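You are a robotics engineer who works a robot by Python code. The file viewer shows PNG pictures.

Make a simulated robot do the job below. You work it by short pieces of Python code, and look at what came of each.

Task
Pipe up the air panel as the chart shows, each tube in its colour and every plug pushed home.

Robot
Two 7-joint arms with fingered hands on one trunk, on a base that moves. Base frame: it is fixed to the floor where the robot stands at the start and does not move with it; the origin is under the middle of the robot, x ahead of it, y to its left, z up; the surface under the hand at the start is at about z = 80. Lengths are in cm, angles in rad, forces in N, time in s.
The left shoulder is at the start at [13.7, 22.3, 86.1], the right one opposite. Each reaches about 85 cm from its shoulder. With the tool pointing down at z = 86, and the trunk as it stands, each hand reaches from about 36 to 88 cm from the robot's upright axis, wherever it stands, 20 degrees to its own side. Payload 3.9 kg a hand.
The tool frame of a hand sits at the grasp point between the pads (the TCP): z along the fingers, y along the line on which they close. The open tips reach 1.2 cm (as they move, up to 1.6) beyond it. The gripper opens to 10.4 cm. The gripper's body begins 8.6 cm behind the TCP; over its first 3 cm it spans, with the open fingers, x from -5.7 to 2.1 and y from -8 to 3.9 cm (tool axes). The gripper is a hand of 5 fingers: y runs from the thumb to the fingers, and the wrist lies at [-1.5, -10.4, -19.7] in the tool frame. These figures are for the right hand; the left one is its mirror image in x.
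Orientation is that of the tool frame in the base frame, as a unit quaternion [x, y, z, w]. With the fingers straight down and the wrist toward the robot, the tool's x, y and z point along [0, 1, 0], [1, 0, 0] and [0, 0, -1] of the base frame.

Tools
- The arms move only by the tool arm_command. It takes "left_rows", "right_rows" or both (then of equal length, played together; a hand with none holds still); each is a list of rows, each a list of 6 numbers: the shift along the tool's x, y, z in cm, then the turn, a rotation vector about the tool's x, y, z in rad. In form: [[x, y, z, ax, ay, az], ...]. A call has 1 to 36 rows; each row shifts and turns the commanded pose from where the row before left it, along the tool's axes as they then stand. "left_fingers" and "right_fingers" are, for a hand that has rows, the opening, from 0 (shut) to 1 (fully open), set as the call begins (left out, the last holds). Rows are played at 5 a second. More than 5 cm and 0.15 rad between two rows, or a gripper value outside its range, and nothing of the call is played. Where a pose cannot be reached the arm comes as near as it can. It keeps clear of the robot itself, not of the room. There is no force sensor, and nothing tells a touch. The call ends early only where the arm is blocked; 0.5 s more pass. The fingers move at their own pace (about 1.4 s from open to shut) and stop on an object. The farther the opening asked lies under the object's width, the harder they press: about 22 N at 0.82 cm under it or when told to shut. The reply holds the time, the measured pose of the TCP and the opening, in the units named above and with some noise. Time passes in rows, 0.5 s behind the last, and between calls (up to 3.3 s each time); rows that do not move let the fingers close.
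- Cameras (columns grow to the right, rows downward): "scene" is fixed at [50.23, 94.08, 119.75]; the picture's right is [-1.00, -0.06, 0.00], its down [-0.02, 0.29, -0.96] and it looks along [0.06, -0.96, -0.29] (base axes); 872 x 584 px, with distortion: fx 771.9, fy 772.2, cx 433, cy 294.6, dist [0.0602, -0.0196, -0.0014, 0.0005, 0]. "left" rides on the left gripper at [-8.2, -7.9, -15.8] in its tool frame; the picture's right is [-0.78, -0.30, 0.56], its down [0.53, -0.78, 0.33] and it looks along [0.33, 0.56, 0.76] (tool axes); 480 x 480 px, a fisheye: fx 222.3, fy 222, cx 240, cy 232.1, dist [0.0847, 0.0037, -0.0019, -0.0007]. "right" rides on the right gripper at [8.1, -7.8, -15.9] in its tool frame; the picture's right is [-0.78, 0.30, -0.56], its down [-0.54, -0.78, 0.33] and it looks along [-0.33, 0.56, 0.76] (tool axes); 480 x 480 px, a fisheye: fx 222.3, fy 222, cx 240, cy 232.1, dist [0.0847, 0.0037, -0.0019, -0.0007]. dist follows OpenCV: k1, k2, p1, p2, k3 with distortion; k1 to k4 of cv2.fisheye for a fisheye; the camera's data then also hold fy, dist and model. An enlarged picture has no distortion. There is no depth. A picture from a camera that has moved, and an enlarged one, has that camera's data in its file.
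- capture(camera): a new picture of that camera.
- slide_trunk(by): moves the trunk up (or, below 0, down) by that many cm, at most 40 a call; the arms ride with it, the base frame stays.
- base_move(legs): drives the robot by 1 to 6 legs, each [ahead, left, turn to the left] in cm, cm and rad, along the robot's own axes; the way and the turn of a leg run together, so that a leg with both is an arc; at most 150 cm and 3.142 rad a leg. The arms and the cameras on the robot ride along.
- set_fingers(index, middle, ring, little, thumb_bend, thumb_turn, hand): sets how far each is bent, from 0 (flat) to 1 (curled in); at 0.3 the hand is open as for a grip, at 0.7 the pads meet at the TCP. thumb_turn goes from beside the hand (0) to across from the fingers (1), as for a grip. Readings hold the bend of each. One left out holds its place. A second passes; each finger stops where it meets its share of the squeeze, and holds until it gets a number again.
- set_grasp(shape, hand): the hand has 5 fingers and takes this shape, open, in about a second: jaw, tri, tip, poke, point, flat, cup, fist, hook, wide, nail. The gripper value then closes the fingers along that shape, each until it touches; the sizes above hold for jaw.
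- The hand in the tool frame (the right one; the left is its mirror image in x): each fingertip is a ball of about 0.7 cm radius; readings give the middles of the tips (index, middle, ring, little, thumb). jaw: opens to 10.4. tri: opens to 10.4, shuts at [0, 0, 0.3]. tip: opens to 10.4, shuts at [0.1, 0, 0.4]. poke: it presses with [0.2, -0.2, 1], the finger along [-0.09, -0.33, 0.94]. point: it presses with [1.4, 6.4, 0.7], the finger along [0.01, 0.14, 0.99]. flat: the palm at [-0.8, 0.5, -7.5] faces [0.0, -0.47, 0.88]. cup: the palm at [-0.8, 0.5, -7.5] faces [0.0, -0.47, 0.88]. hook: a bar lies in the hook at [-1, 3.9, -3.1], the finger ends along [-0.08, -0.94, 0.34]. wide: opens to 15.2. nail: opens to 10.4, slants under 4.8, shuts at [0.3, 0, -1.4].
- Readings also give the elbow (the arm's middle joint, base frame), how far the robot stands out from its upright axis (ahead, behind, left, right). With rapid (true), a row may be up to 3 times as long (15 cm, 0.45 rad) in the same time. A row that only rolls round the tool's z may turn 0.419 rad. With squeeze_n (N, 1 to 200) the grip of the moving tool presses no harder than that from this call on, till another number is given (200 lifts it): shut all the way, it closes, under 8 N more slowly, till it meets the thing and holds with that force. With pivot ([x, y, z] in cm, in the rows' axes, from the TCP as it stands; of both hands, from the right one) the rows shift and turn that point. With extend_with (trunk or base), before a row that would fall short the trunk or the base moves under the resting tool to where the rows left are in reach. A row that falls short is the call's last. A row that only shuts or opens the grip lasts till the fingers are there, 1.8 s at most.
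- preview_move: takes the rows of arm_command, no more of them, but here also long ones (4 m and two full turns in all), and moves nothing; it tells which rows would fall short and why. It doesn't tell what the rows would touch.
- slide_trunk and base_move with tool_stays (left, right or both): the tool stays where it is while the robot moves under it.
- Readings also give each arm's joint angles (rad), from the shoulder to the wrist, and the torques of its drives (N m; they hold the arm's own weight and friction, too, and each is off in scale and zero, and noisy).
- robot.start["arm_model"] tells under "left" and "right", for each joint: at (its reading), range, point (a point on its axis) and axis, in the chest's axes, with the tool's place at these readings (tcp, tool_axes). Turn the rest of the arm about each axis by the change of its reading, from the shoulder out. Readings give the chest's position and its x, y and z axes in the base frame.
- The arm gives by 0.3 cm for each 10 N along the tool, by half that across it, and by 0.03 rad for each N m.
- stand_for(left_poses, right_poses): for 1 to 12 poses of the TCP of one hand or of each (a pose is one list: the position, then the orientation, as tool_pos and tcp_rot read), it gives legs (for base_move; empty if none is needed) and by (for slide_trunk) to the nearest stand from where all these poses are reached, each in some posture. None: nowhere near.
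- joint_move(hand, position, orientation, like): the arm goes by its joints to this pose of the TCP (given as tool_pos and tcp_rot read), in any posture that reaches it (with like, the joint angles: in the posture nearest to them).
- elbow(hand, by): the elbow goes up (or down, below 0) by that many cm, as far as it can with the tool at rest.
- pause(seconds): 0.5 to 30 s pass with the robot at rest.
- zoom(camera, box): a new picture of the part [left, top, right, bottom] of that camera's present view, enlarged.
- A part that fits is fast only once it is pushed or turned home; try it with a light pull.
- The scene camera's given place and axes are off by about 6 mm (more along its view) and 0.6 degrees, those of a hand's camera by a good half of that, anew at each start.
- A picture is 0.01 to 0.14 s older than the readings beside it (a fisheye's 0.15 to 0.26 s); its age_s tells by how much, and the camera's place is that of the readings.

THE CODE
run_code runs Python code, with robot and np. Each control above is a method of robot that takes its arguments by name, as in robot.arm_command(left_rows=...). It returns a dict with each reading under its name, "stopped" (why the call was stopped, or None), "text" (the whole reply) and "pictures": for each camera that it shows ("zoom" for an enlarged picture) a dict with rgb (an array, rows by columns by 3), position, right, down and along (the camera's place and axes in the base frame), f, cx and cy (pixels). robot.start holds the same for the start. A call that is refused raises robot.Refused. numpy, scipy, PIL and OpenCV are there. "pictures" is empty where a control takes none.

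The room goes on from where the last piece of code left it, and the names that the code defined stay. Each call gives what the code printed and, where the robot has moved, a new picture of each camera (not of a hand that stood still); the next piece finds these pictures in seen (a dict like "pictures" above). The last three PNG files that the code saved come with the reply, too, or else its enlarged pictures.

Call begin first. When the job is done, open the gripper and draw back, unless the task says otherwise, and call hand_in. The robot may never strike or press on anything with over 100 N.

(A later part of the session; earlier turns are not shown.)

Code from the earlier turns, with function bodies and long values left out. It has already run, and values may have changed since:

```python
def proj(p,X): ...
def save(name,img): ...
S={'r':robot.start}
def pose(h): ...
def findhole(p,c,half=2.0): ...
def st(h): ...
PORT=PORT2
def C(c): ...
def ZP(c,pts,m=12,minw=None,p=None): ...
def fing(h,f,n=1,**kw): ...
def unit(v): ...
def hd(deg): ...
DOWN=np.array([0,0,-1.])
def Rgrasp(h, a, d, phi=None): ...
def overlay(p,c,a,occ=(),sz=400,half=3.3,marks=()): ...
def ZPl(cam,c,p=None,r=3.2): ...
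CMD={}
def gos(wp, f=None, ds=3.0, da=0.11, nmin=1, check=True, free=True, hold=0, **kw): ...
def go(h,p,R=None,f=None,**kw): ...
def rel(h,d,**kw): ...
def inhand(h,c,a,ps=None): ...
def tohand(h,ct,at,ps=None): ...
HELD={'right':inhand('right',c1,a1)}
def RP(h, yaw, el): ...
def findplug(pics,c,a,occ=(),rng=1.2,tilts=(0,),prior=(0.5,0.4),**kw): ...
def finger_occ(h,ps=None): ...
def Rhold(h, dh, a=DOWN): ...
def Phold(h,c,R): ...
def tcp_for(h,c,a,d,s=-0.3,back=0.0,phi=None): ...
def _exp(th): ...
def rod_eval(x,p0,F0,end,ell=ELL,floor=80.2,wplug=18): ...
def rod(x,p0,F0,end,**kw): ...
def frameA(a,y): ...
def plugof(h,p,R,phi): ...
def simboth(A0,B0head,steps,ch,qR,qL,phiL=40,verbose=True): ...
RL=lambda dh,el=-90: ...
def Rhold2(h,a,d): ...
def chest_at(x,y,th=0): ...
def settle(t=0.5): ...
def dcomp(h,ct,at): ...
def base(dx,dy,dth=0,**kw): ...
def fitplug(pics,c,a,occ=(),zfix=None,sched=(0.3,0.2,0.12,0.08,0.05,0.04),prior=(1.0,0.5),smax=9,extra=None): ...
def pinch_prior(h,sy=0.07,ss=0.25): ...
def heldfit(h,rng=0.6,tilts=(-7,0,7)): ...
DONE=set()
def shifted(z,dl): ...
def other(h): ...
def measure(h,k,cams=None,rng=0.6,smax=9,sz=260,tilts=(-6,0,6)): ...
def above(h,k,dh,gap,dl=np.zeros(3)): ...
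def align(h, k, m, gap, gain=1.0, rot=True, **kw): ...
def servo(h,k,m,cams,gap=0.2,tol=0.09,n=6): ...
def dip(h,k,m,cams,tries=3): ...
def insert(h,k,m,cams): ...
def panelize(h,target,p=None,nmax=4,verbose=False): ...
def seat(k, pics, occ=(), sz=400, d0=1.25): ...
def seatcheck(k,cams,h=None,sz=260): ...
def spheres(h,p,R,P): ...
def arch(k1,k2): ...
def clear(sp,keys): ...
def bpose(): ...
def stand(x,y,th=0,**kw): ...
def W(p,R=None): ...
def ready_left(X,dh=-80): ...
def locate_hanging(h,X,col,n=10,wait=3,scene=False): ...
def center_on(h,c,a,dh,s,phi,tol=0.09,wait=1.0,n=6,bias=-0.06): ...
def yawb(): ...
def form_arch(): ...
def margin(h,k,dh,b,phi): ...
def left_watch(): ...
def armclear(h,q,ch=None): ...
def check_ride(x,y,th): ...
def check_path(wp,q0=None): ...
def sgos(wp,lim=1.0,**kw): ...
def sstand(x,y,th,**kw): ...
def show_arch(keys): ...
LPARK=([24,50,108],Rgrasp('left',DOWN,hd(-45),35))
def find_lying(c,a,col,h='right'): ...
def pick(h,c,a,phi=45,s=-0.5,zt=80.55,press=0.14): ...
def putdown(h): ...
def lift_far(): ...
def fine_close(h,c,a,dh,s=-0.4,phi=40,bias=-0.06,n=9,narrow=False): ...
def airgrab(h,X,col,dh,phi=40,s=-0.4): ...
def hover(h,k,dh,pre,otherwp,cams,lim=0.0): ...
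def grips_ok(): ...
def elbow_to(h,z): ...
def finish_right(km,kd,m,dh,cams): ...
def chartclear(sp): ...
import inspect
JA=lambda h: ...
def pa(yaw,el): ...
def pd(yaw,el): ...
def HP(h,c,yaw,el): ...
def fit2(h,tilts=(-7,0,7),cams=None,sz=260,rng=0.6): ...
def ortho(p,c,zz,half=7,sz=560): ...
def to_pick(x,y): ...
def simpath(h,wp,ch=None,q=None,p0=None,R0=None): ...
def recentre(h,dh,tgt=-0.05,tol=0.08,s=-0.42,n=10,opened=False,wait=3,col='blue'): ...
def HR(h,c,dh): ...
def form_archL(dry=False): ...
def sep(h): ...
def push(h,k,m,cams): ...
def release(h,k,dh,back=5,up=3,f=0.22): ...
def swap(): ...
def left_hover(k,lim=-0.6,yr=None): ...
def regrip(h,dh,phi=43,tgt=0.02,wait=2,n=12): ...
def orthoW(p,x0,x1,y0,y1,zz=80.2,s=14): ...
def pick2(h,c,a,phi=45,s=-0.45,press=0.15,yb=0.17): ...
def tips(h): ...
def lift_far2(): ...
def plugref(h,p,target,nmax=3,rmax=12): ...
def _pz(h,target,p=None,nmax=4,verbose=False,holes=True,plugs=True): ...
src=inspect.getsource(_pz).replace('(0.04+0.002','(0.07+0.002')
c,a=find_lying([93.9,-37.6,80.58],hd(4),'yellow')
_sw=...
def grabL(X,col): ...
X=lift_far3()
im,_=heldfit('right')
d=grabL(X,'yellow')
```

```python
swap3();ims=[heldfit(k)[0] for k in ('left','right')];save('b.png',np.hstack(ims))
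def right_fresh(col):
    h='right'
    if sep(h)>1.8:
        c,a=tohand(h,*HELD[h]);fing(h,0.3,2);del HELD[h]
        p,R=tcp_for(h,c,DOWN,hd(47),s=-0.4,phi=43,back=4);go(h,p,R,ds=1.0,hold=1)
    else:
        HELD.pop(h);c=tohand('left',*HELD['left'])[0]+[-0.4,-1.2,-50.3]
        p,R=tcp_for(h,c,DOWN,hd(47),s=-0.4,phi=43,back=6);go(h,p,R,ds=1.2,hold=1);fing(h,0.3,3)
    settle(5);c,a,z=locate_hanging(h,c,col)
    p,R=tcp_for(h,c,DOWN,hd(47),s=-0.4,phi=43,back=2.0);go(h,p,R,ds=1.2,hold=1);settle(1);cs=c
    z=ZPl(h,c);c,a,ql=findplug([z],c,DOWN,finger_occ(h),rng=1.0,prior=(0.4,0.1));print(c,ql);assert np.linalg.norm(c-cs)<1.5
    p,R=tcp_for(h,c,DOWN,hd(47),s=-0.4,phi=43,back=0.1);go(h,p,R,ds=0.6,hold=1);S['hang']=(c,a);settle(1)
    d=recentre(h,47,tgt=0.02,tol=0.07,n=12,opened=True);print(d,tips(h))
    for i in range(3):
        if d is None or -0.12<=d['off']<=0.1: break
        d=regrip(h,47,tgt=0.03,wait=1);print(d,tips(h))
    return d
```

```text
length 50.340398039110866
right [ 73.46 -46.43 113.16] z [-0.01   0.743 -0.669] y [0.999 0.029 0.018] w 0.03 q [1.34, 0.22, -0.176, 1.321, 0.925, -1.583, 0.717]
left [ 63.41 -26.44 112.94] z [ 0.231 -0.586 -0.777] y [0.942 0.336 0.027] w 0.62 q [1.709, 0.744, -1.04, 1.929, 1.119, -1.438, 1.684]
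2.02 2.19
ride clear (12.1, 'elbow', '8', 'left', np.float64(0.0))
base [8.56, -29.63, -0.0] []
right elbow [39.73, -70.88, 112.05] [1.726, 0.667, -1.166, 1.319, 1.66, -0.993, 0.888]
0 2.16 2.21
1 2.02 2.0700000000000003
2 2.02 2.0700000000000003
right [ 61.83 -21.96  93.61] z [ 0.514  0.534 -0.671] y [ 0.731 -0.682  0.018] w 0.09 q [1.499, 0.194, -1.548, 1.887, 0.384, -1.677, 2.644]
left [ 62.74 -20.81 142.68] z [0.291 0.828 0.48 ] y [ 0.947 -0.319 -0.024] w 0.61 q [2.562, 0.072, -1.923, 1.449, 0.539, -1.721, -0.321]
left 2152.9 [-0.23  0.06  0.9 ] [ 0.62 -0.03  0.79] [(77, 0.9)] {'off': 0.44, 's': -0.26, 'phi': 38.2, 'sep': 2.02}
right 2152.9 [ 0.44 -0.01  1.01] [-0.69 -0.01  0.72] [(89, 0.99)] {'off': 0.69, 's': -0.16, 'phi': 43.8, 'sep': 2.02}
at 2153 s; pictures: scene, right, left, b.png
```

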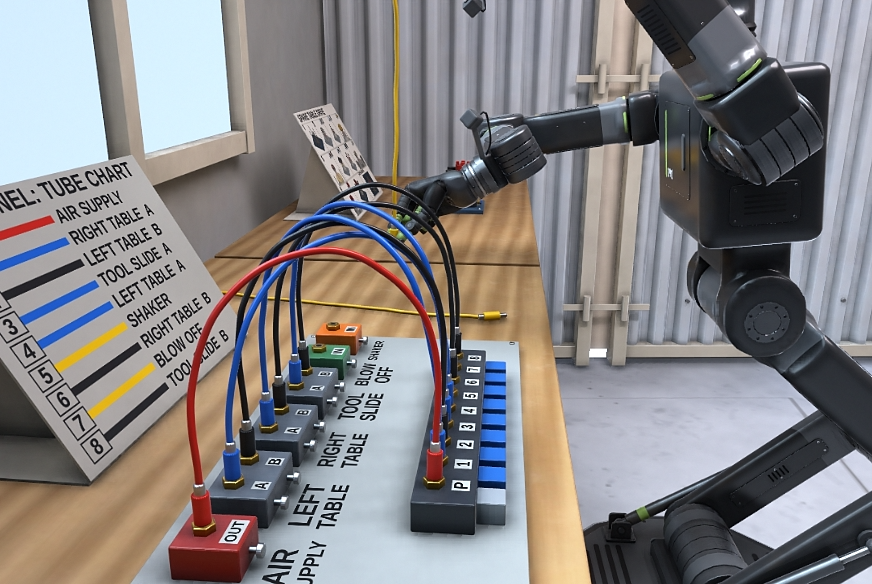

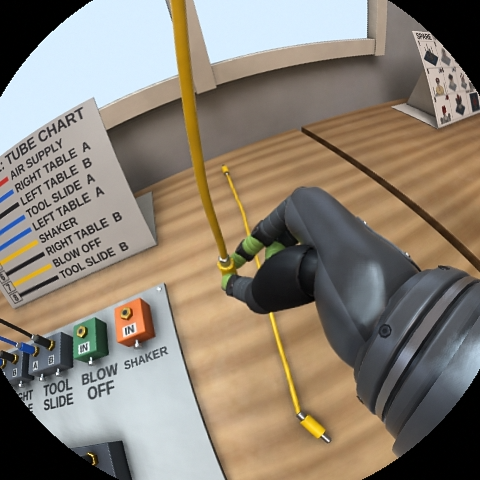

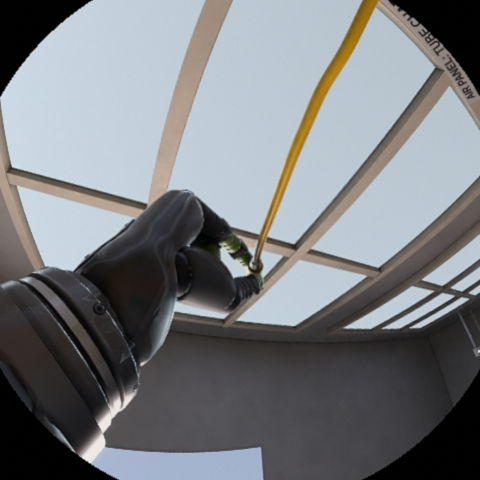

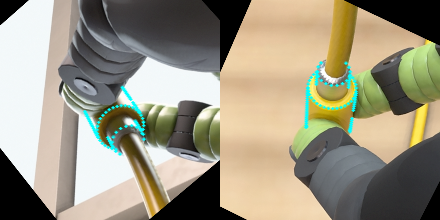

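```python
d=regrip('right',47,tgt=-0.04,wait=3);print(d,tips('right'));im,_=heldfit('left');save('b.png',im)
```

```text
2160.1 {'off': -1.14, 's': -0.97, 'phi': 41.6, 'sep': 4.65} y 0.52 moving 0.11 [(106, 0.9)]
2162.5 {'off': -0.41, 's': -0.48, 'phi': 41.6, 'sep': 4.65} y 0.18 moving 0.04 [(125, 1.0)]
2165.4 {'off': -0.09, 's': -0.41, 'phi': 41.6, 'sep': 3.63} y 0.09 moving 0.13 [(111, 0.97)]
2166.8 {'off': -0.1, 's': -0.4, 'phi': 41.6, 'sep': 3.63} y 0.09 moving 0.00 [(111, 0.94)]
right 2168.3 [-0.27 -0.08  0.54] [-0.67 -0.03  0.74] [(86, 0.99)] {'off': -0.16, 's': -0.3, 'phi': 41.8, 'sep': 2.34}
right 2169.3 [-0.28 -0.07  0.46] [-0.67 -0.03  0.74] [(82, 0.95)] {'off': -0.22, 's': -0.25, 'phi': 42.0, 'sep': 2.24}
{'off': -0.22, 's': -0.25, 'phi': 42.0, 'sep': 2.24} ([0.07, 1.02, 0.41], [0.03, -1.22, 0.27])
left 2169.3 [-0.08 -0.    0.93] [0.62 0.01 0.78] [(69, 0.86)] {'off': 0.34, 's': -0.38, 'phi': 38.7, 'sep': 2.11}
at 2169 s; pictures: scene, right, a.png, b.png
```

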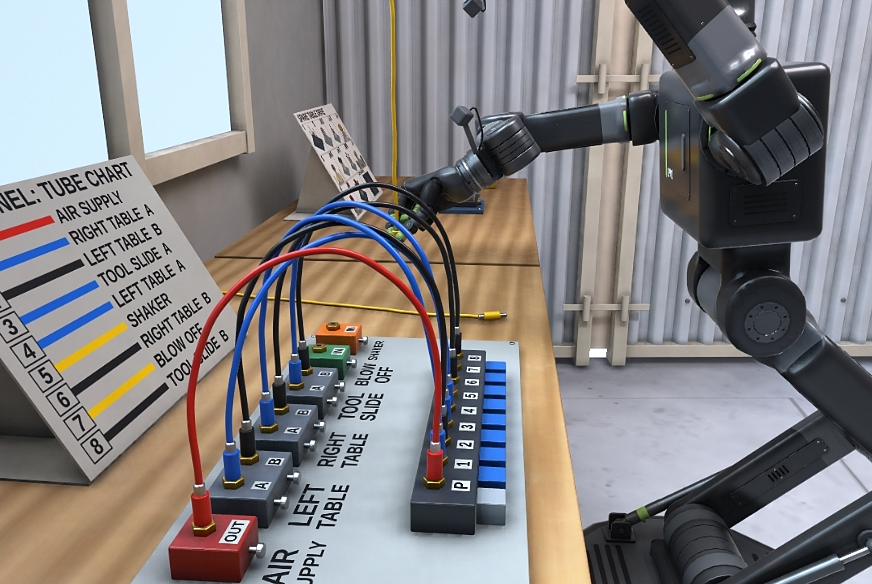

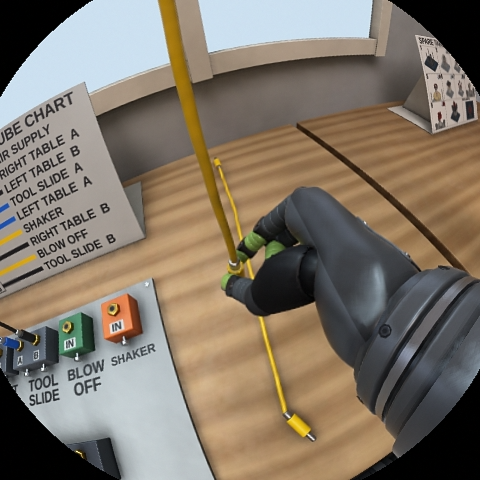

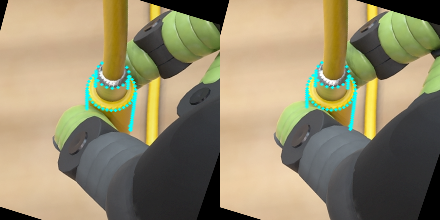

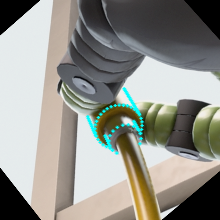

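```python
form_archL();ims=[]
for i in range(2): ims+=[heldfit(k)[0] for k in ('left','right')]
save('b.png',np.hstack(ims));print(tips('left'),tips('right'))
```

```text
right [ 72.48 -39.59 112.95] z [ 0.005  0.674 -0.739] y [0.999 0.029 0.034] w 0.82 q [1.742, 0.651, -1.157, 1.356, 1.559, -1.061, 0.923]
left [ 62.44 -19.81 113.19] z [ 0.179 -0.602 -0.778] y [ 0.952  0.306 -0.018] w 0.55 q [1.824, 0.794, -1.178, 1.906, 1.246, -1.342, 1.681]
left 2179.3 [-0.09 -0.08  1.04] [0.56 0.21 0.8 ] [(86, 0.72)] {'off': 0.38, 's': -0.47, 'phi': 34.7, 'sep': 1.92}
right 2179.3 [-0.29 -0.01  0.46] [-0.7  -0.05  0.71] [(78, 0.92)] {'off': -0.21, 's': -0.26, 'phi': 44.9, 'sep': 2.11}
left 2179.3 [-0.51 -0.11  1.55] [0.56 0.12 0.82] [(69, 0.9)] {'off': 1.01, 's': -0.66, 'phi': 34.5, 'sep': 1.92}
right 2179.3 [-0.28 -0.01  0.47] [-0.71 -0.06  0.7 ] [(78, 0.92)] {'off': -0.2, 's': -0.27, 'phi': 45.1, 'sep': 2.11}
([-0.15, 0.82, 0.38], [0.36, -1.1, 0.29]) ([0.07, 1.02, 0.41], [0.06, -1.09, 0.21])
at 2181 s; pictures: scene, right, left, b.png
```

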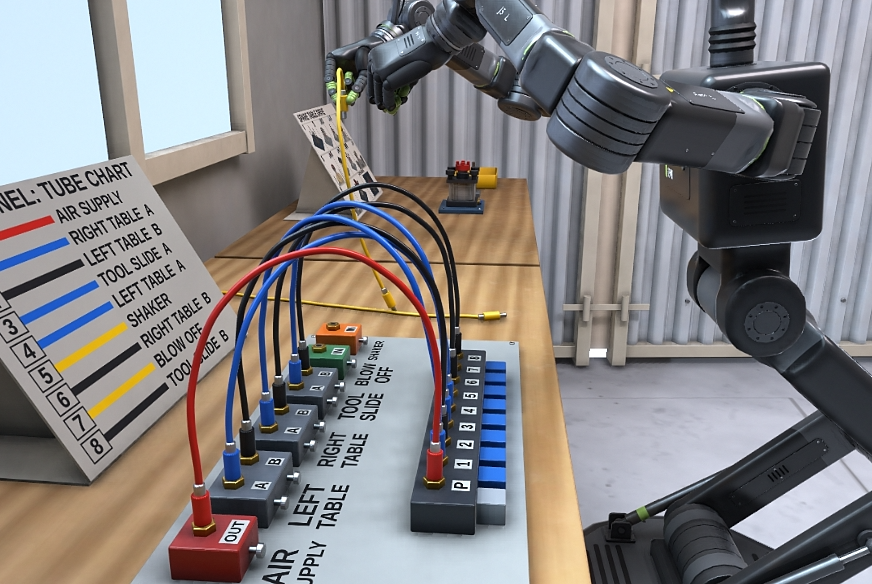

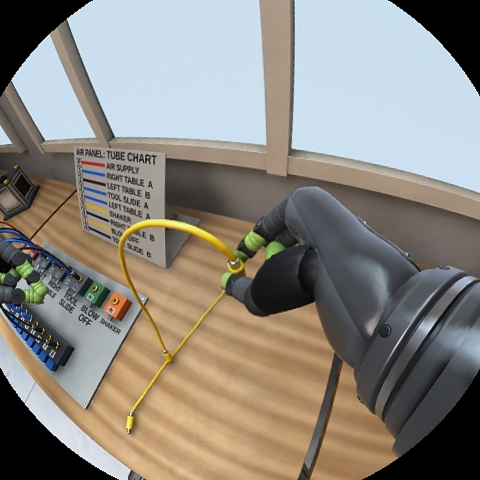

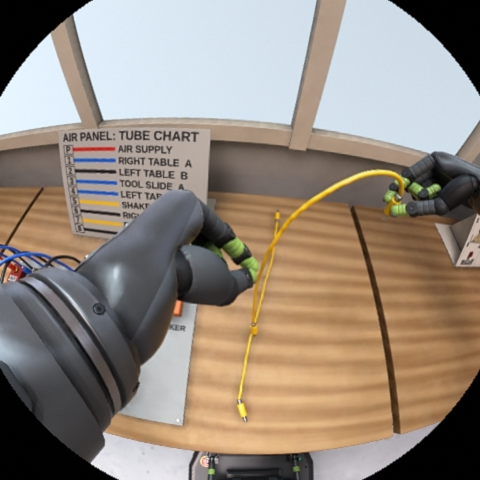

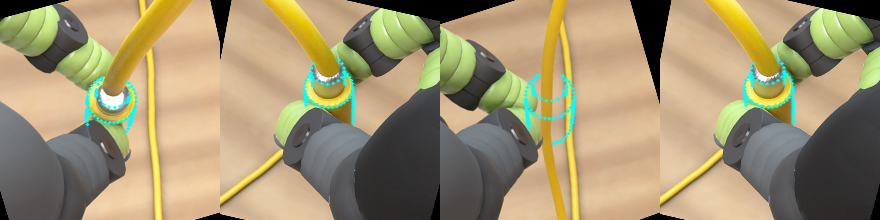

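```python
HELD.pop('left');h='right'
sgos({'left':[(W([45,22,112]),Rgrasp('left',DOWN,hd(-80),40))]},f={'left':0.27},ds=2.5)
gos({h:[HP(h,W([60,-17.7,122]),-70,-30)]},ds=1.5,da=0.1)
stand(9,-36,0)
gos({h:[HP(h,W([57.6,-17,134]),-50,25),HP(h,W([54,-10,143]),-30,70)]},ds=1.2,da=0.08,hold=1);st(h)
X=W([52,-8.5,93.2]);p,R=tcp_for('left',X,DOWN,hd(-80),back=12,phi=40)
sgos({'left':[(p+[0,0,1],R)]},hold=1);settle(8);im,_=heldfit(h);save('b.png',im)
def grabL(X,col,tgt=-0.07):
    h='left';c,a,z=locate_hanging(h,np.array(X,float),col);assert np.linalg.norm(c-X)<5
    p,R=tcp_for(h,c,DOWN,hd(-80),s=-0.4,phi=40,back=2.5);go(h,p,R,f=0.3,ds=1.5,hold=1);settle();cs=c.copy()
    z=ZPl(h,c);c,a,ql=findplug([z],c,a,finger_occ(h),rng=1.0,prior=(0.4,0.1));print('near',c,ql)
    assert ql[0][0]*ql[0][1]>80 and np.linalg.norm(c-cs)<1.4
    p,R=tcp_for(h,c,DOWN,hd(-80),s=-0.4,phi=40,back=0.0);go(h,p,R,ds=0.8,hold=1);S['hang']=(c,a)
    return recentre(h,-80,tgt=tgt,tol=0.07,n=12,opened=True)
d=grabL(X,'yellow');print(d,tips('left'));im,_=heldfit(h);save('c.png',im)
```

```text
clear (10.1, 'curl', '8', 'left', (np.float64(54.0), np.float64(-8.0), np.float64(112.0)))
base [9.29, -36.45, 0.004] []
right [ 63.06 -46.07 142.74] z [ 0.804 -0.423  0.419] y [ 0.487  0.871 -0.056] w 0.81 q [2.424, 0.592, -1.583, 1.887, 0.471, -1.129, -0.372]
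clear (8.6, 'fore', '8', 'left', (np.float64(59.0), np.float64(-33.0), np.float64(95.0)))
right 2205.5 [-0.36 -0.01  0.44] [-0.72 -0.03  0.69] [(76, 0.86)] {'off': -0.27, 's': -0.3, 'phi': 46.1, 'sep': 2.09}
2206.5 [ 61.25 -45.3   93.14] moving 0.01 [(133, 1.0)]
near [ 61.222 -45.475  93.089] [(128, 0.98)]
2211.5 {'off': 0.18, 's': -0.38, 'phi': 39.6, 'sep': 4.38} y 0.06 moving 0.05 [(125, 0.95)]
2214.5 {'off': 0.08, 's': -0.25, 'phi': 37.8, 'sep': 3.6} y 0.10 moving 0.11 [(111, 0.96)]
2217.6 {'off': 0.1, 's': -0.42, 'phi': 39.5, 'sep': 3.6} y 0.13 moving 0.22 [(112, 0.96)]
2219.2 {'off': 0.25, 's': -0.4, 'phi': 39.0, 'sep': 3.6} y -0.03 moving 0.01 [(106, 0.98)]
2221.2 {'off': -0.12, 's': -0.38, 'phi': 38.8, 'sep': 3.6} y -0.15 moving 0.03 [(102, 0.93)]
left 2222.8 [0.34 0.04 0.48] [ 0.62 -0.    0.78] [(86, 0.99)] {'off': -0.27, 's': -0.29, 'phi': 38.6, 'sep': 2.35}
left 2223.8 [0.55 0.14 0.21] [0.64 0.1  0.76] [(78, 0.92)] {'off': -0.59, 's': -0.25, 'phi': 40.4, 'sep': 2.09}
{'off': -0.59, 's': -0.25, 'phi': 40.4, 'sep': 2.09} ([-0.05, 1.11, 0.34], [0.13, -0.98, 0.21])
right 2223.8 [-0.64 -0.2   0.25] [-0.76 -0.04  0.65] [(79, 0.85)] {'off': -0.57, 's': -0.41, 'phi': 49.1, 'sep': 2.19}
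at 2224 s; pictures: scene, right, left, b.png, a.png, c.png
```

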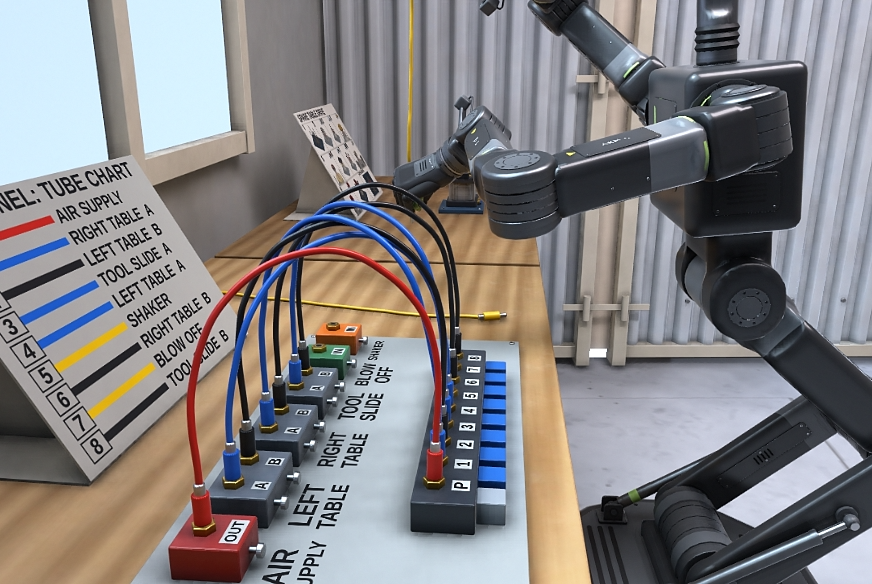

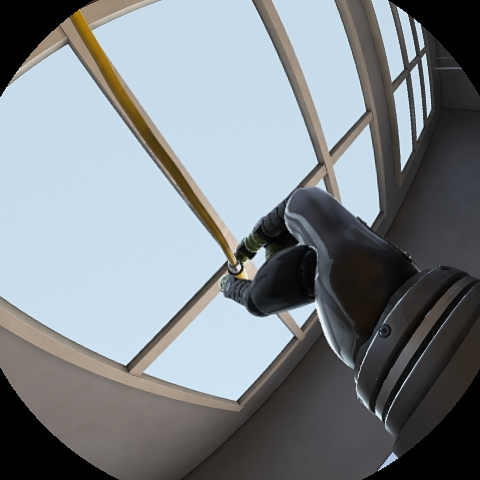

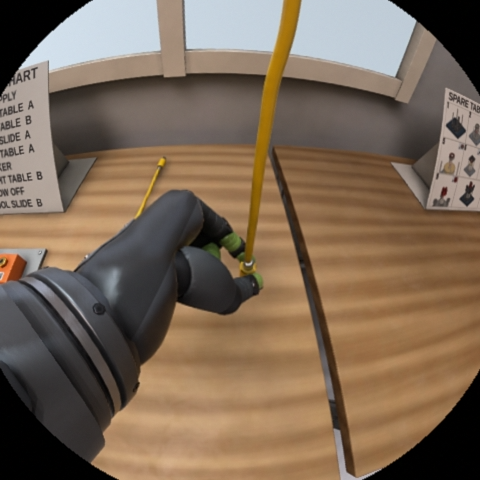

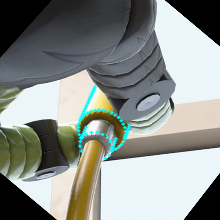

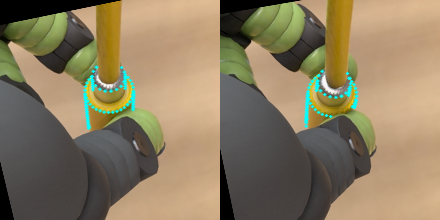

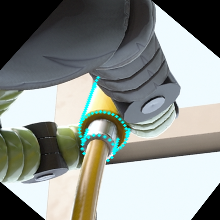

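```python
def quickgrip(h,dh,tgt=0.0,N=10,tries=4,lo=-0.1,hi=0.07,shift=0.0,s=-0.4):
    ims=[];c,a=tohand(h,*HELD[h])
    for k in range(tries):
        fing(h,0.2,2);HELD.pop(h,None)
        if shift: rel(h,hd(dh)*shift,ds=0.3,hold=1,free=False);shift=0
        for i in range(5):
            settle(0.6);z=ZPl(h,c);c,a,ql=findplug([z],c,DOWN,finger_occ(h),rng=0.9,prior=(0.4,0.12));t0=inhand(h,c,a)
            settle(0.5);z=ZPl(h,c);c,a,ql=findplug([z],c,DOWN,finger_occ(h),rng=0.6,prior=(0.4,0.12));t=inhand(h,c,a);d=dcomp(h,*t);mv=np.linalg.norm(t[0]-t0[0]);ey=t[0][1]+0.08;S['hang']=(c,a)
            print('  ',S['r']['t'],d,'y %.2f mv %.2f'%(ey,mv),ql)
            if ql[0][0]*ql[0][1]<70: save('a.png',overlay(z,c,a)['rgb']);return None
            if mv>0.15: continue
            if abs(d['off']-tgt)<0.1 and abs(ey)<0.25 and abs(d['s']-s)<0.3: break
            go(h,CMD[h]['p']+0.65*(hd(dh)*(d['off']-tgt)+pose(h)[1][:,1]*ey+np.array([0,0,d['s']-s])),ds=0.7,hold=1,free=False)
        fing(h,0,3,squeeze_n=5);HELD[h]=t;ims.append(heldfit(h)[0]);d=dcomp(h,*HELD[h])
        if lo<=d['off']<=hi and d['sep']>2.2: break
    fing(h,0,2,squeeze_n=N);ims.append(heldfit(h)[0]);save('a.png',np.hstack(ims));return dcomp(h,*HELD[h])
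d=quickgrip('left',-80,shift=-0.13,tries=2);print(d,tips('left'));im,_=heldfit('right');save('c.png',im)
```

```text
2227.4 {'off': -0.35, 's': 0.08, 'phi': 38.4, 'sep': 3.51} y 0.62 mv 0.09 [(42, 0.81)]
None ([-0.01, 1.67, 0.37], [-0.13, -1.84, 0.29])
right 2227.4 [-0.7  -0.17  0.19] [-0.76  0.    0.65] [(76, 0.93)] {'off': -0.66, 's': -0.42, 'phi': 49.2, 'sep': 2.16}
at 2227 s; pictures: scene, left, a.png, c.png
```

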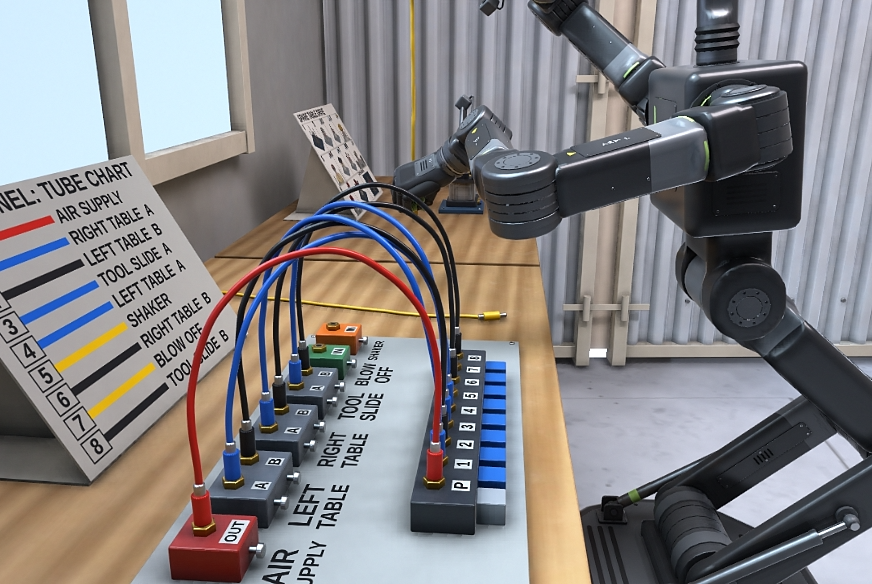

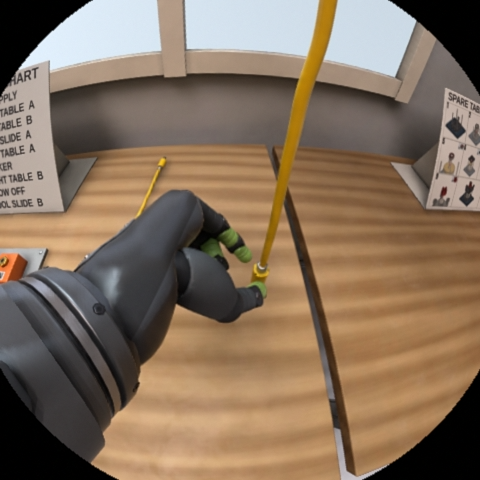

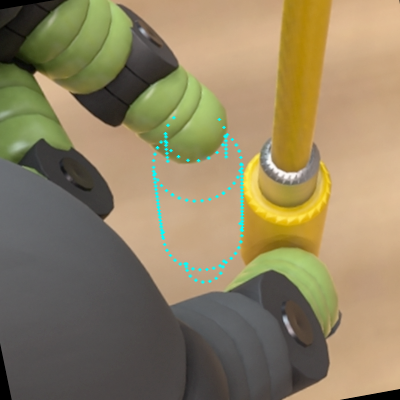

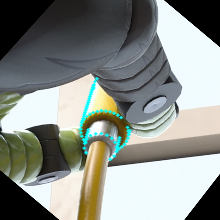

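```python
def quickgrip(h,dh,tgt=0.0,N=10,tries=4,lo=-0.1,hi=0.07,s=-0.4,c=None,nit=6):
    ims=[];c=tohand(h,*HELD[h])[0] if c is None else c
    def look(c):
        z=ZPl(h,c,r=4);occ=finger_occ(h);c1,a,ql=findplug([z],c,DOWN,occ,rng=0.8,prior=(0.4,0.12))
        if ql[0][0]*ql[0][1]<80:
            for dd in (1.1,-1.1):
                c2,a2,q2=findplug([z],c+hd(dh)*dd,DOWN,occ,rng=0.9,prior=(0.4,0.12))
                if q2[0][0]*q2[0][1]>ql[0][0]*ql[0][1]: c1,a,ql=c2,a2,q2
        return c1,a,ql,z
    for k in range(tries):
        if h in HELD: fing(h,0.2,2);HELD.pop(h);settle(0.6)
        for i in range(nit):
            c,a,ql,z=look(c);t0=inhand(h,c,a)
            settle(0.5);c,a,ql,z=look(c);t=inhand(h,c,a);d=dcomp(h,*t);mv=np.linalg.norm(t[0]-t0[0]);ey=t[0][1]+0.08;S['hang']=(c,a)
            print('  ',S['r']['t'],d,'y %.2f mv %.2f'%(ey,mv),ql)
            if ql[0][0]*ql[0][1]<70: save('a.png',overlay(z,c,a)['rgb']);return None
            if mv>0.15: settle(0.5);continue
            if abs(d['off']-tgt)<0.1 and abs(ey)<0.25 and abs(d['s']-s)<0.3: break
            e=hd(dh)*(d['off']-tgt)+pose(h)[1][:,1]*ey+np.array([0,0,d['s']-s]);go(h,CMD[h]['p']+(0.65 if np.linalg.norm(e)<0.5 else 0.85)*e,ds=0.7,hold=1,free=False);settle(0.5)
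        else: print('not centred');return None
        fing(h,0,3,squeeze_n=5);HELD[h]=t;ims.append(heldfit(h)[0]);d=dcomp(h,*HELD[h])
        if lo<=d['off']<=hi and d['sep']>2.2: break
    fing(h,0,2,squeeze_n=N);ims.append(heldfit(h)[0]);save('a.png',np.hstack(ims));return dcomp(h,*HELD[h])
p,R=pose('left');c0=p+R@np.array([0.25,-0.1,0.7])+hd(-80)*0.8
d=quickgrip('left',-80,tries=1,c=c0);print(d,tips('left'));im,_=heldfit('right');save('c.png',im)
```

```text
2227.9 {'off': 0.83, 's': -0.29, 'phi': 38.8, 'sep': 3.51} y -0.10 mv 0.03 [(101, 0.98)]
   2230.4 {'off': -0.25, 's': -0.44, 'phi': 38.6, 'sep': 3.51} y -0.06 mv 0.42 [(99, 0.98)]
   2231.4 {'off': -0.29, 's': -0.48, 'phi': 38.6, 'sep': 3.51} y -0.03 mv 0.02 [(99, 0.96)]
   2233.0 {'off': 0.22, 's': -0.53, 'phi': 38.7, 'sep': 3.51} y 0.08 mv 0.03 [(105, 0.96)]
   2234.7 {'off': -0.09, 's': -0.57, 'phi': 38.7, 'sep': 3.51} y 0.07 mv 0.02 [(103, 0.99)]
left 2236.4 [ 0.3  -0.1   0.66] [ 0.62 -0.    0.78] [(91, 0.97)] {'off': -0.12, 's': -0.41, 'phi': 38.5, 'sep': 2.59}
left 2237.1 [ 0.26 -0.14  0.61] [ 0.62 -0.02  0.78] [(84, 0.98)] {'off': -0.12, 's': -0.34, 'phi': 38.6, 'sep': 2.23}
{'off': -0.12, 's': -0.34, 'phi': 38.6, 'sep': 2.23} ([-0.07, 0.92, 0.45], [0.0, -1.31, 0.21])
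right 2237.1 [-0.64 -0.1   0.14] [-0.75 -0.05  0.65] [(80, 0.85)] {'off': -0.66, 's': -0.34, 'phi': 49.0, 'sep': 2.17}
at 2237 s; pictures: scene, left, a.png, c.png
```

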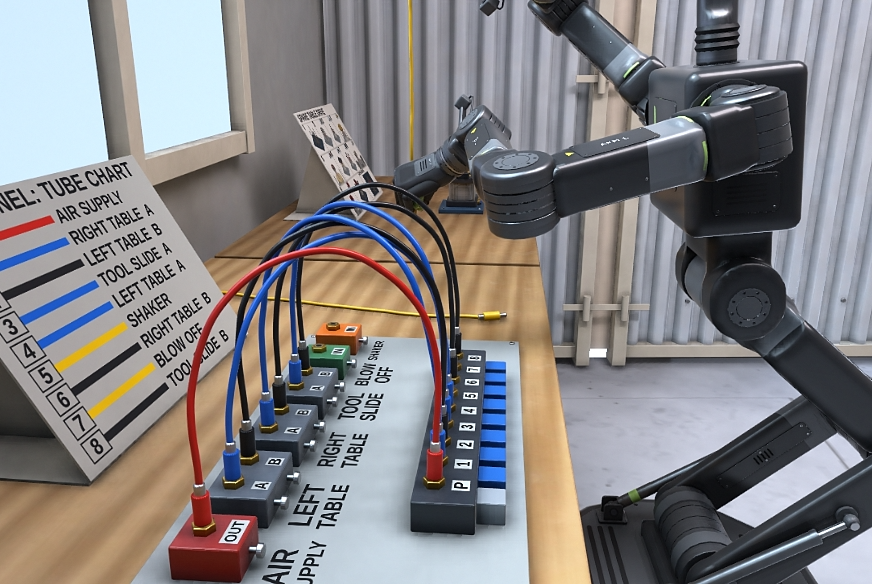

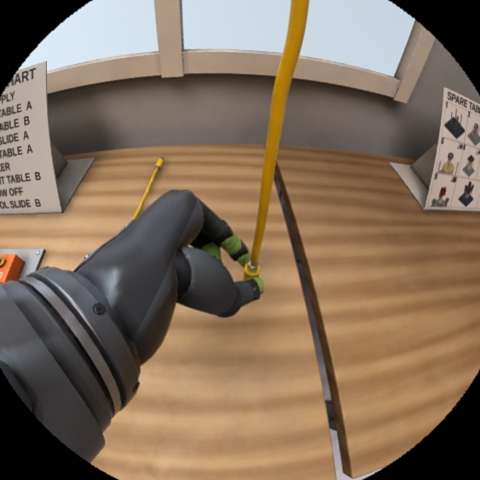

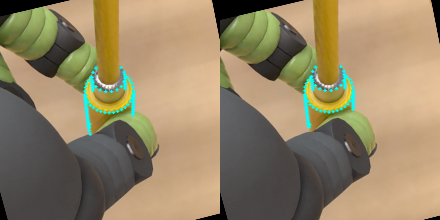

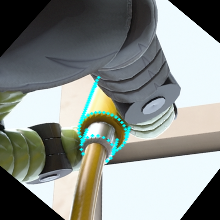

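```python
cR,_=tohand('right',*HELD['right']);cL,_=tohand('left',*HELD['left']);Lz=cR[2]-cL[2];print(Lz)
def form_arch2():
    y=yawb()
    gos({'right':[HP('right',W([57.6,-18.7,134]),y-50,20)],'left':[HR('left',W([52,-0.7,98]),y-82)]},ds=1.5,da=0.08)
    gos({'right':[HP('right',W([60,-17.7,122]),y-65,-35)],'left':[HR('left',W([53,5.3,106]),y-82)]},ds=1.5,da=0.08)
    gos({'right':[(W([63,-9,113]),Rhold('right',y+92))],'left':[(W([54,9,113]),Rhold('left',y-70))]},ds=1.5,da=0.08,hold=1);settle()
form_arch2();ims=[heldfit(k,tilts=(-14,-7,0,7,14))[0] for k in ('left','right')];save('b.png',np.hstack(ims));print(tips('left'),tips('right'))
```

```text
50.17057384835246
left 2247.7 [ 0.16 -0.15  0.48] [ 0.73 -0.05  0.68] [(84, 1.0)] {'off': -0.1, 's': -0.2, 'phi': 46.8, 'sep': 2.25}
right 2247.7 [-0.37  0.01  0.1 ] [-0.84 -0.08  0.54] [(25, 0.8)] {'off': -0.5, 's': -0.17, 'phi': 57.3, 'sep': 0.84}
([-0.07, 0.92, 0.45], [-0.06, -1.33, 0.28]) ([0.42, 0.39, 0.4], [0.11, -0.45, 0.24])
at 2249 s; pictures: scene, right, left, b.png
```

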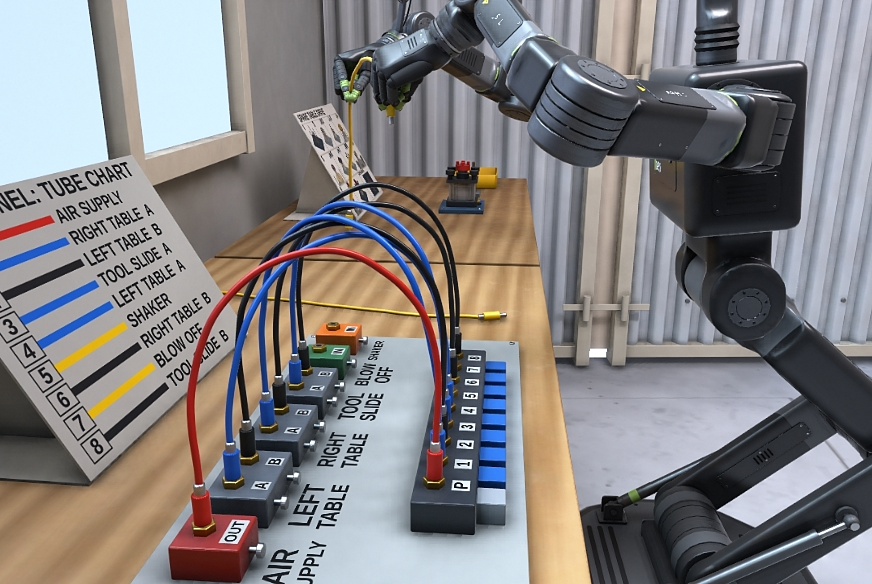

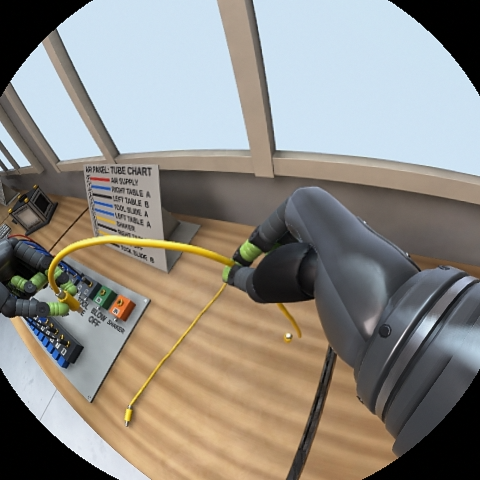

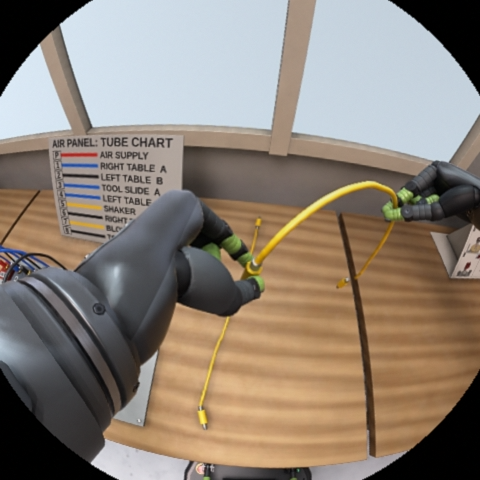

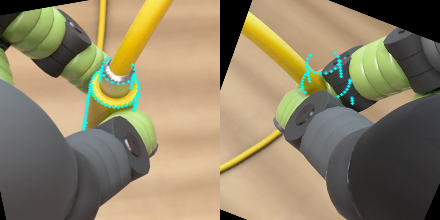

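```python
HELD.pop('right');y=yawb()
RG=lambda c,dh,back=0:tcp_for('right',c,DOWN,hd(dh),s=-0.4,phi=43,back=back)
elbow_to('right',112)
gos({'left':[HP('left',W([55,17,122]),y+82,-35)],'right':[RG(W([58,-3,108]),y+72)]},ds=1.5,da=0.08)
gos({'left':[HP('left',W([56,17,132]),y+67,25)],'right':[RG(W([54,5,103]),y+55)]},ds=1.5,da=0.08)
fing('right',0.3,3)
gos({'left':[HP('left',W([54.5,9.3,143]),y+72,70)],'right':[RG(W([54,6,101]),y+50,6),RG(W([53.9,8.2,93]),y+47,7)]},ds=1.2,da=0.08,hold=1);st('left');st('right')
settle(6);im,_=heldfit('left',tilts=(-14,-7,0,7,14));save('b.png',im)
c=tohand('left',*HELD['left'])[0]+[-0.4,-1.2,-50.3];c,a,z=locate_hanging('right',c,'yellow');print(c)
```

```text
right elbow [39.3, -77.98, 112.15] [1.698, 0.689, -1.161, 1.407, 1.627, -0.949, 0.937]
left [ 63.53 -27.55 142.63] z [0.313 0.864 0.395] y [ 0.946 -0.322 -0.044] w 0.03 q [2.564, 0.044, -1.899, 1.377, 0.627, -1.714, -0.312]
right [ 58.26 -33.53  93.61] z [ 0.459  0.504 -0.732] y [ 0.736 -0.677 -0.005] w 3.29 q [1.607, 0.323, -1.627, 2.096, 0.552, -1.723, 2.726]
left 2269.2 [ 0.65 -0.12  0.17] [ 0.75 -0.03  0.66] [(41, 0.83)] {'off': -0.65, 's': -0.36, 'phi': 48.7, 'sep': -0.12}
2273.5 [ 63.57 -25.73  93.83] moving 0.01 [(39, 0.87)]
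2279.3 [ 63.57 -25.74  93.82] moving 0.01 [(41, 0.8)]
2285.3 [ 63.57 -25.74  93.83] moving 0.01 [(42, 0.81)]
2291.3 [ 63.58 -25.73  93.83] moving 0.01 [(39, 0.87)]
2297.2 [ 63.67 -25.78  93.89] moving 0.11 [(39, 0.87)]
2303.6 [ 63.57 -25.73  93.83] moving 0.01 [(40, 0.88)]
2309.6 [ 63.67 -25.77  93.89] moving 0.11 [(39, 0.87)]
2315.3 [ 63.56 -25.73  93.82] moving 0.01 [(40, 0.8)]
2321.3 [ 63.57 -25.73  93.83] moving 0.01 [(40, 0.88)]
2327.0 [ 63.8  -25.74  94.  ] moving 0.13 [(37, 0.84)]
Traceback (most recent call last):
  File "code223", line 9, in <module>
    c=tohand('left',*HELD['left'])[0]+[-0.4,-1.2,-50.3];c,a,z=locate_hanging('right',c,'yellow');print(c)
                                                              ~~~~~~~~~~~~~~^^^^^^^^^^^^^^^^^^^^
  File "code95", line 13, in locate_hanging
    save('a.png',overlay(z,c,a,half=5)['rgb']);raise RuntimeError('not still or not found')
                                               ^^^^^^^^^^^^^^^^^^^^^^^^^^^^^^^^^^^^^^^^^^^^
RuntimeError: not still or not found
at 2330 s; pictures: scene, right, left, b.png, a.png
```

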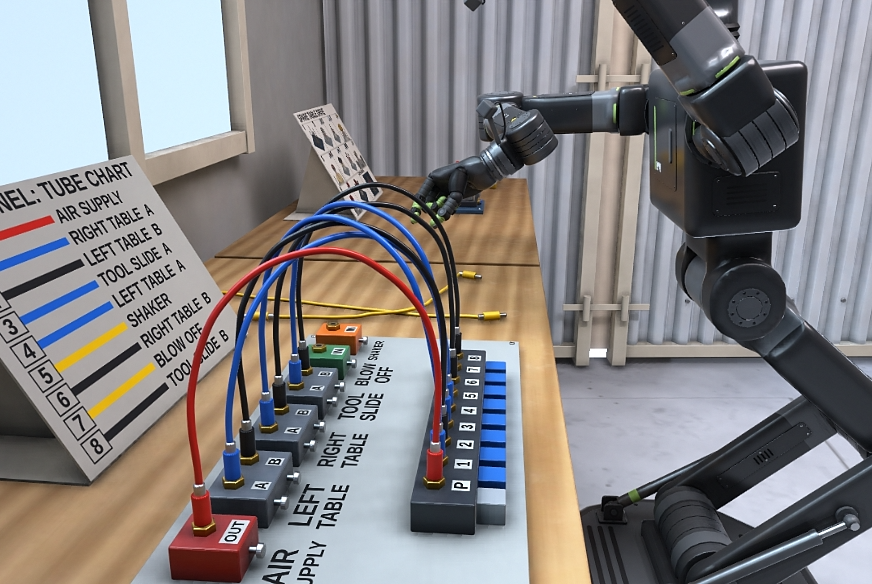

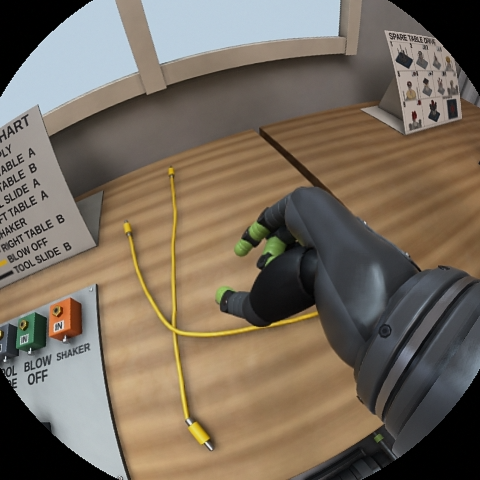

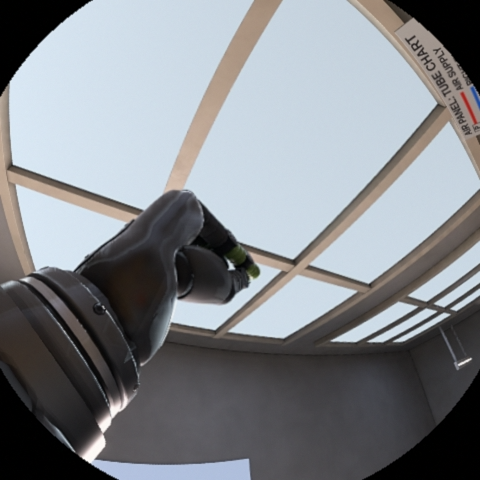

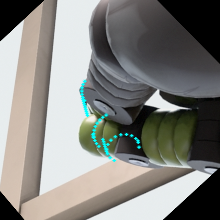

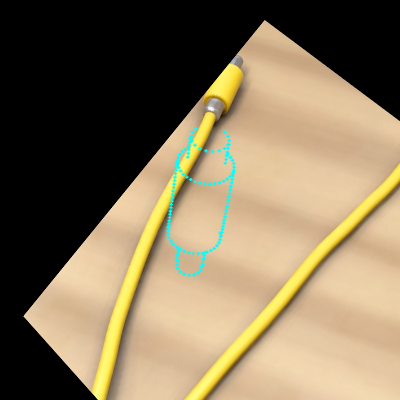

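```python
HELD.clear();fing('left',0.27,2,squeeze_n=200);fing('right',0.23,1,squeeze_n=200);y=yawb()
sgos({'right':[(W([55,-15,104]),Rgrasp('right',DOWN,hd(80),45)),W([62,-20,104],RP('right',-10,-15))]},ds=2.5)
sgos({'left':[(W([55,17,130]),RP('left',60,10)),(W([46,24,116]),Rgrasp('left',DOWN,hd(-80),40)),(W([38,40,110]),None),W(*LPARK)]},ds=2.5)
sstand(14,-12,0);go('right',[70,-26,106],RP('right',-10,-30),ds=2.5,hold=1);settle();st('right');st('left')
p=C('right');save('a.png',orthoW(p,40,104,-58,-8,80.3,s=13))
```

```text
clear (38.2, 'th', '8', 'right', (np.float64(59.0), np.float64(-35.0), np.float64(95.0)))
clear (8.5, 'ix', '8', 'left', (np.float64(47.0), np.float64(4.0), np.float64(110.0)))
ride clear (16.3, 'ix', 'P', 'left', np.float64(1.0))
base [14.24, -11.93, -0.01] []
right [ 70.06 -26.09 105.81] z [ 0.258 -0.053 -0.965] y [ 0.178  0.984 -0.006] w 2.29 q [1.883, 0.73, -1.426, 1.484, 1.895, -1.206, -0.71]
left [ 38.3   37.91 107.72] z [ 0.409 -0.41  -0.815] y [0.711 0.704 0.002] w 2.75 q [1.751, 2.398, -1.112, 2.218, 1.848, -1.147, 0.866]
at 2357 s; pictures: scene, right, left, a.png
```

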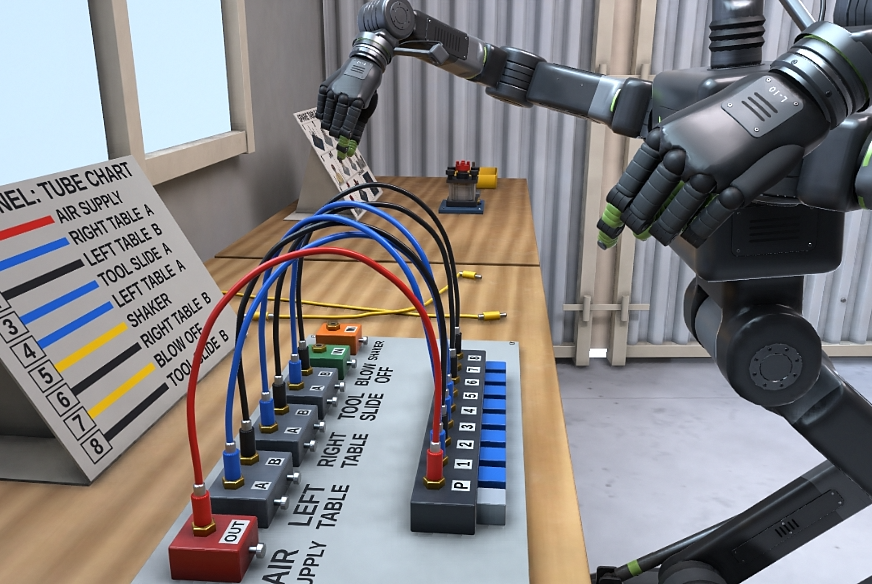

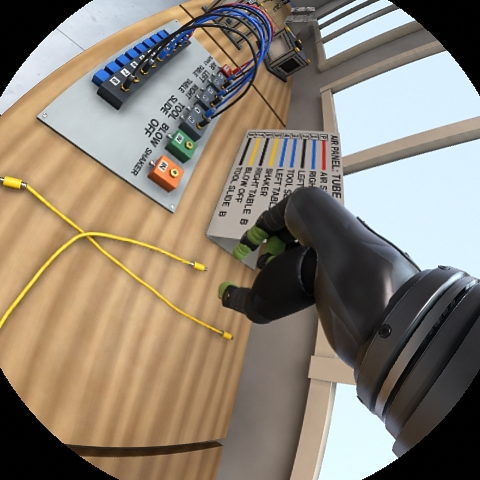

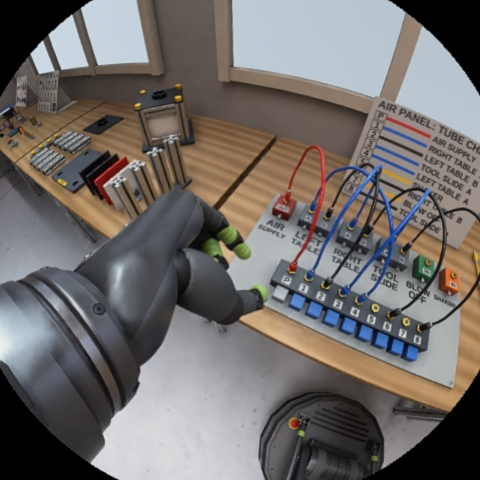

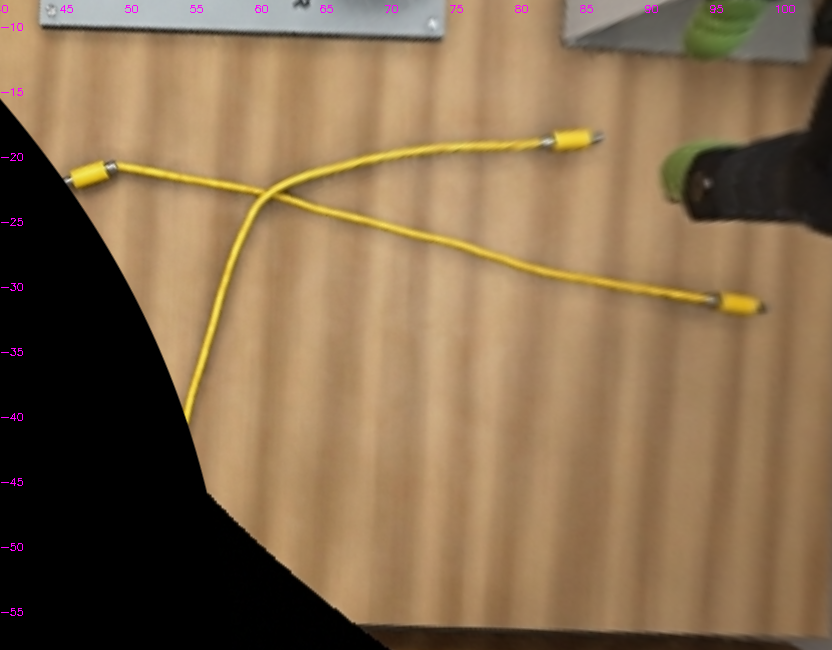

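```python
sstand(14,-6,0)
c,a=find_lying([84,-18.7,80.58],hd(4),'yellow');assert np.linalg.norm(c[:2]-[84,-18.7])<1.3
print(pick('right',c,a,press=0.2),tips('right'));st('right')
```

```text
ride clear (16.1, 'ix', 'P', 'left', np.float64(0.0))
base [14.03, -6.04, 0.005] []
clear (23.6, 'ix', '8', 'right', (np.float64(72.0), np.float64(-19.0), np.float64(102.0)))
[ 83.91  -18.993  80.582] [0.997 0.077 0.01 ] [(132, 0.95)]
hover [ 83.669 -18.965  80.763] [0.997 0.082 0.01 ] [(129, 0.95)]
down [ 0.055 -0.255  0.091] [-0.234  0.223  0.767] [(127, 0.87)] {'off': 0.05, 's': -0.44, 'phi': 46.3, 'sep': 3.84}
right 2371.1 [-0.05  0.07  1.09] [-0.71  0.03  0.71] [(81, 0.84)] {'off': 0.4, 's': -0.55, 'phi': 45.1, 'sep': 2.18}
{'off': 0.4, 's': -0.55, 'phi': 45.1, 'sep': 2.18} ([0.12, 1.14, 0.46], [-0.02, -1.04, 0.24])
right [ 82.96 -18.66  83.37] z [ 0.707  0.058 -0.705] y [-0.081  0.997  0.001] w 0.77 q [1.33, 0.595, -1.36, 1.175, 1.812, -0.59, -1.653]
at 2371 s; pictures: scene, right, left, a.png
```

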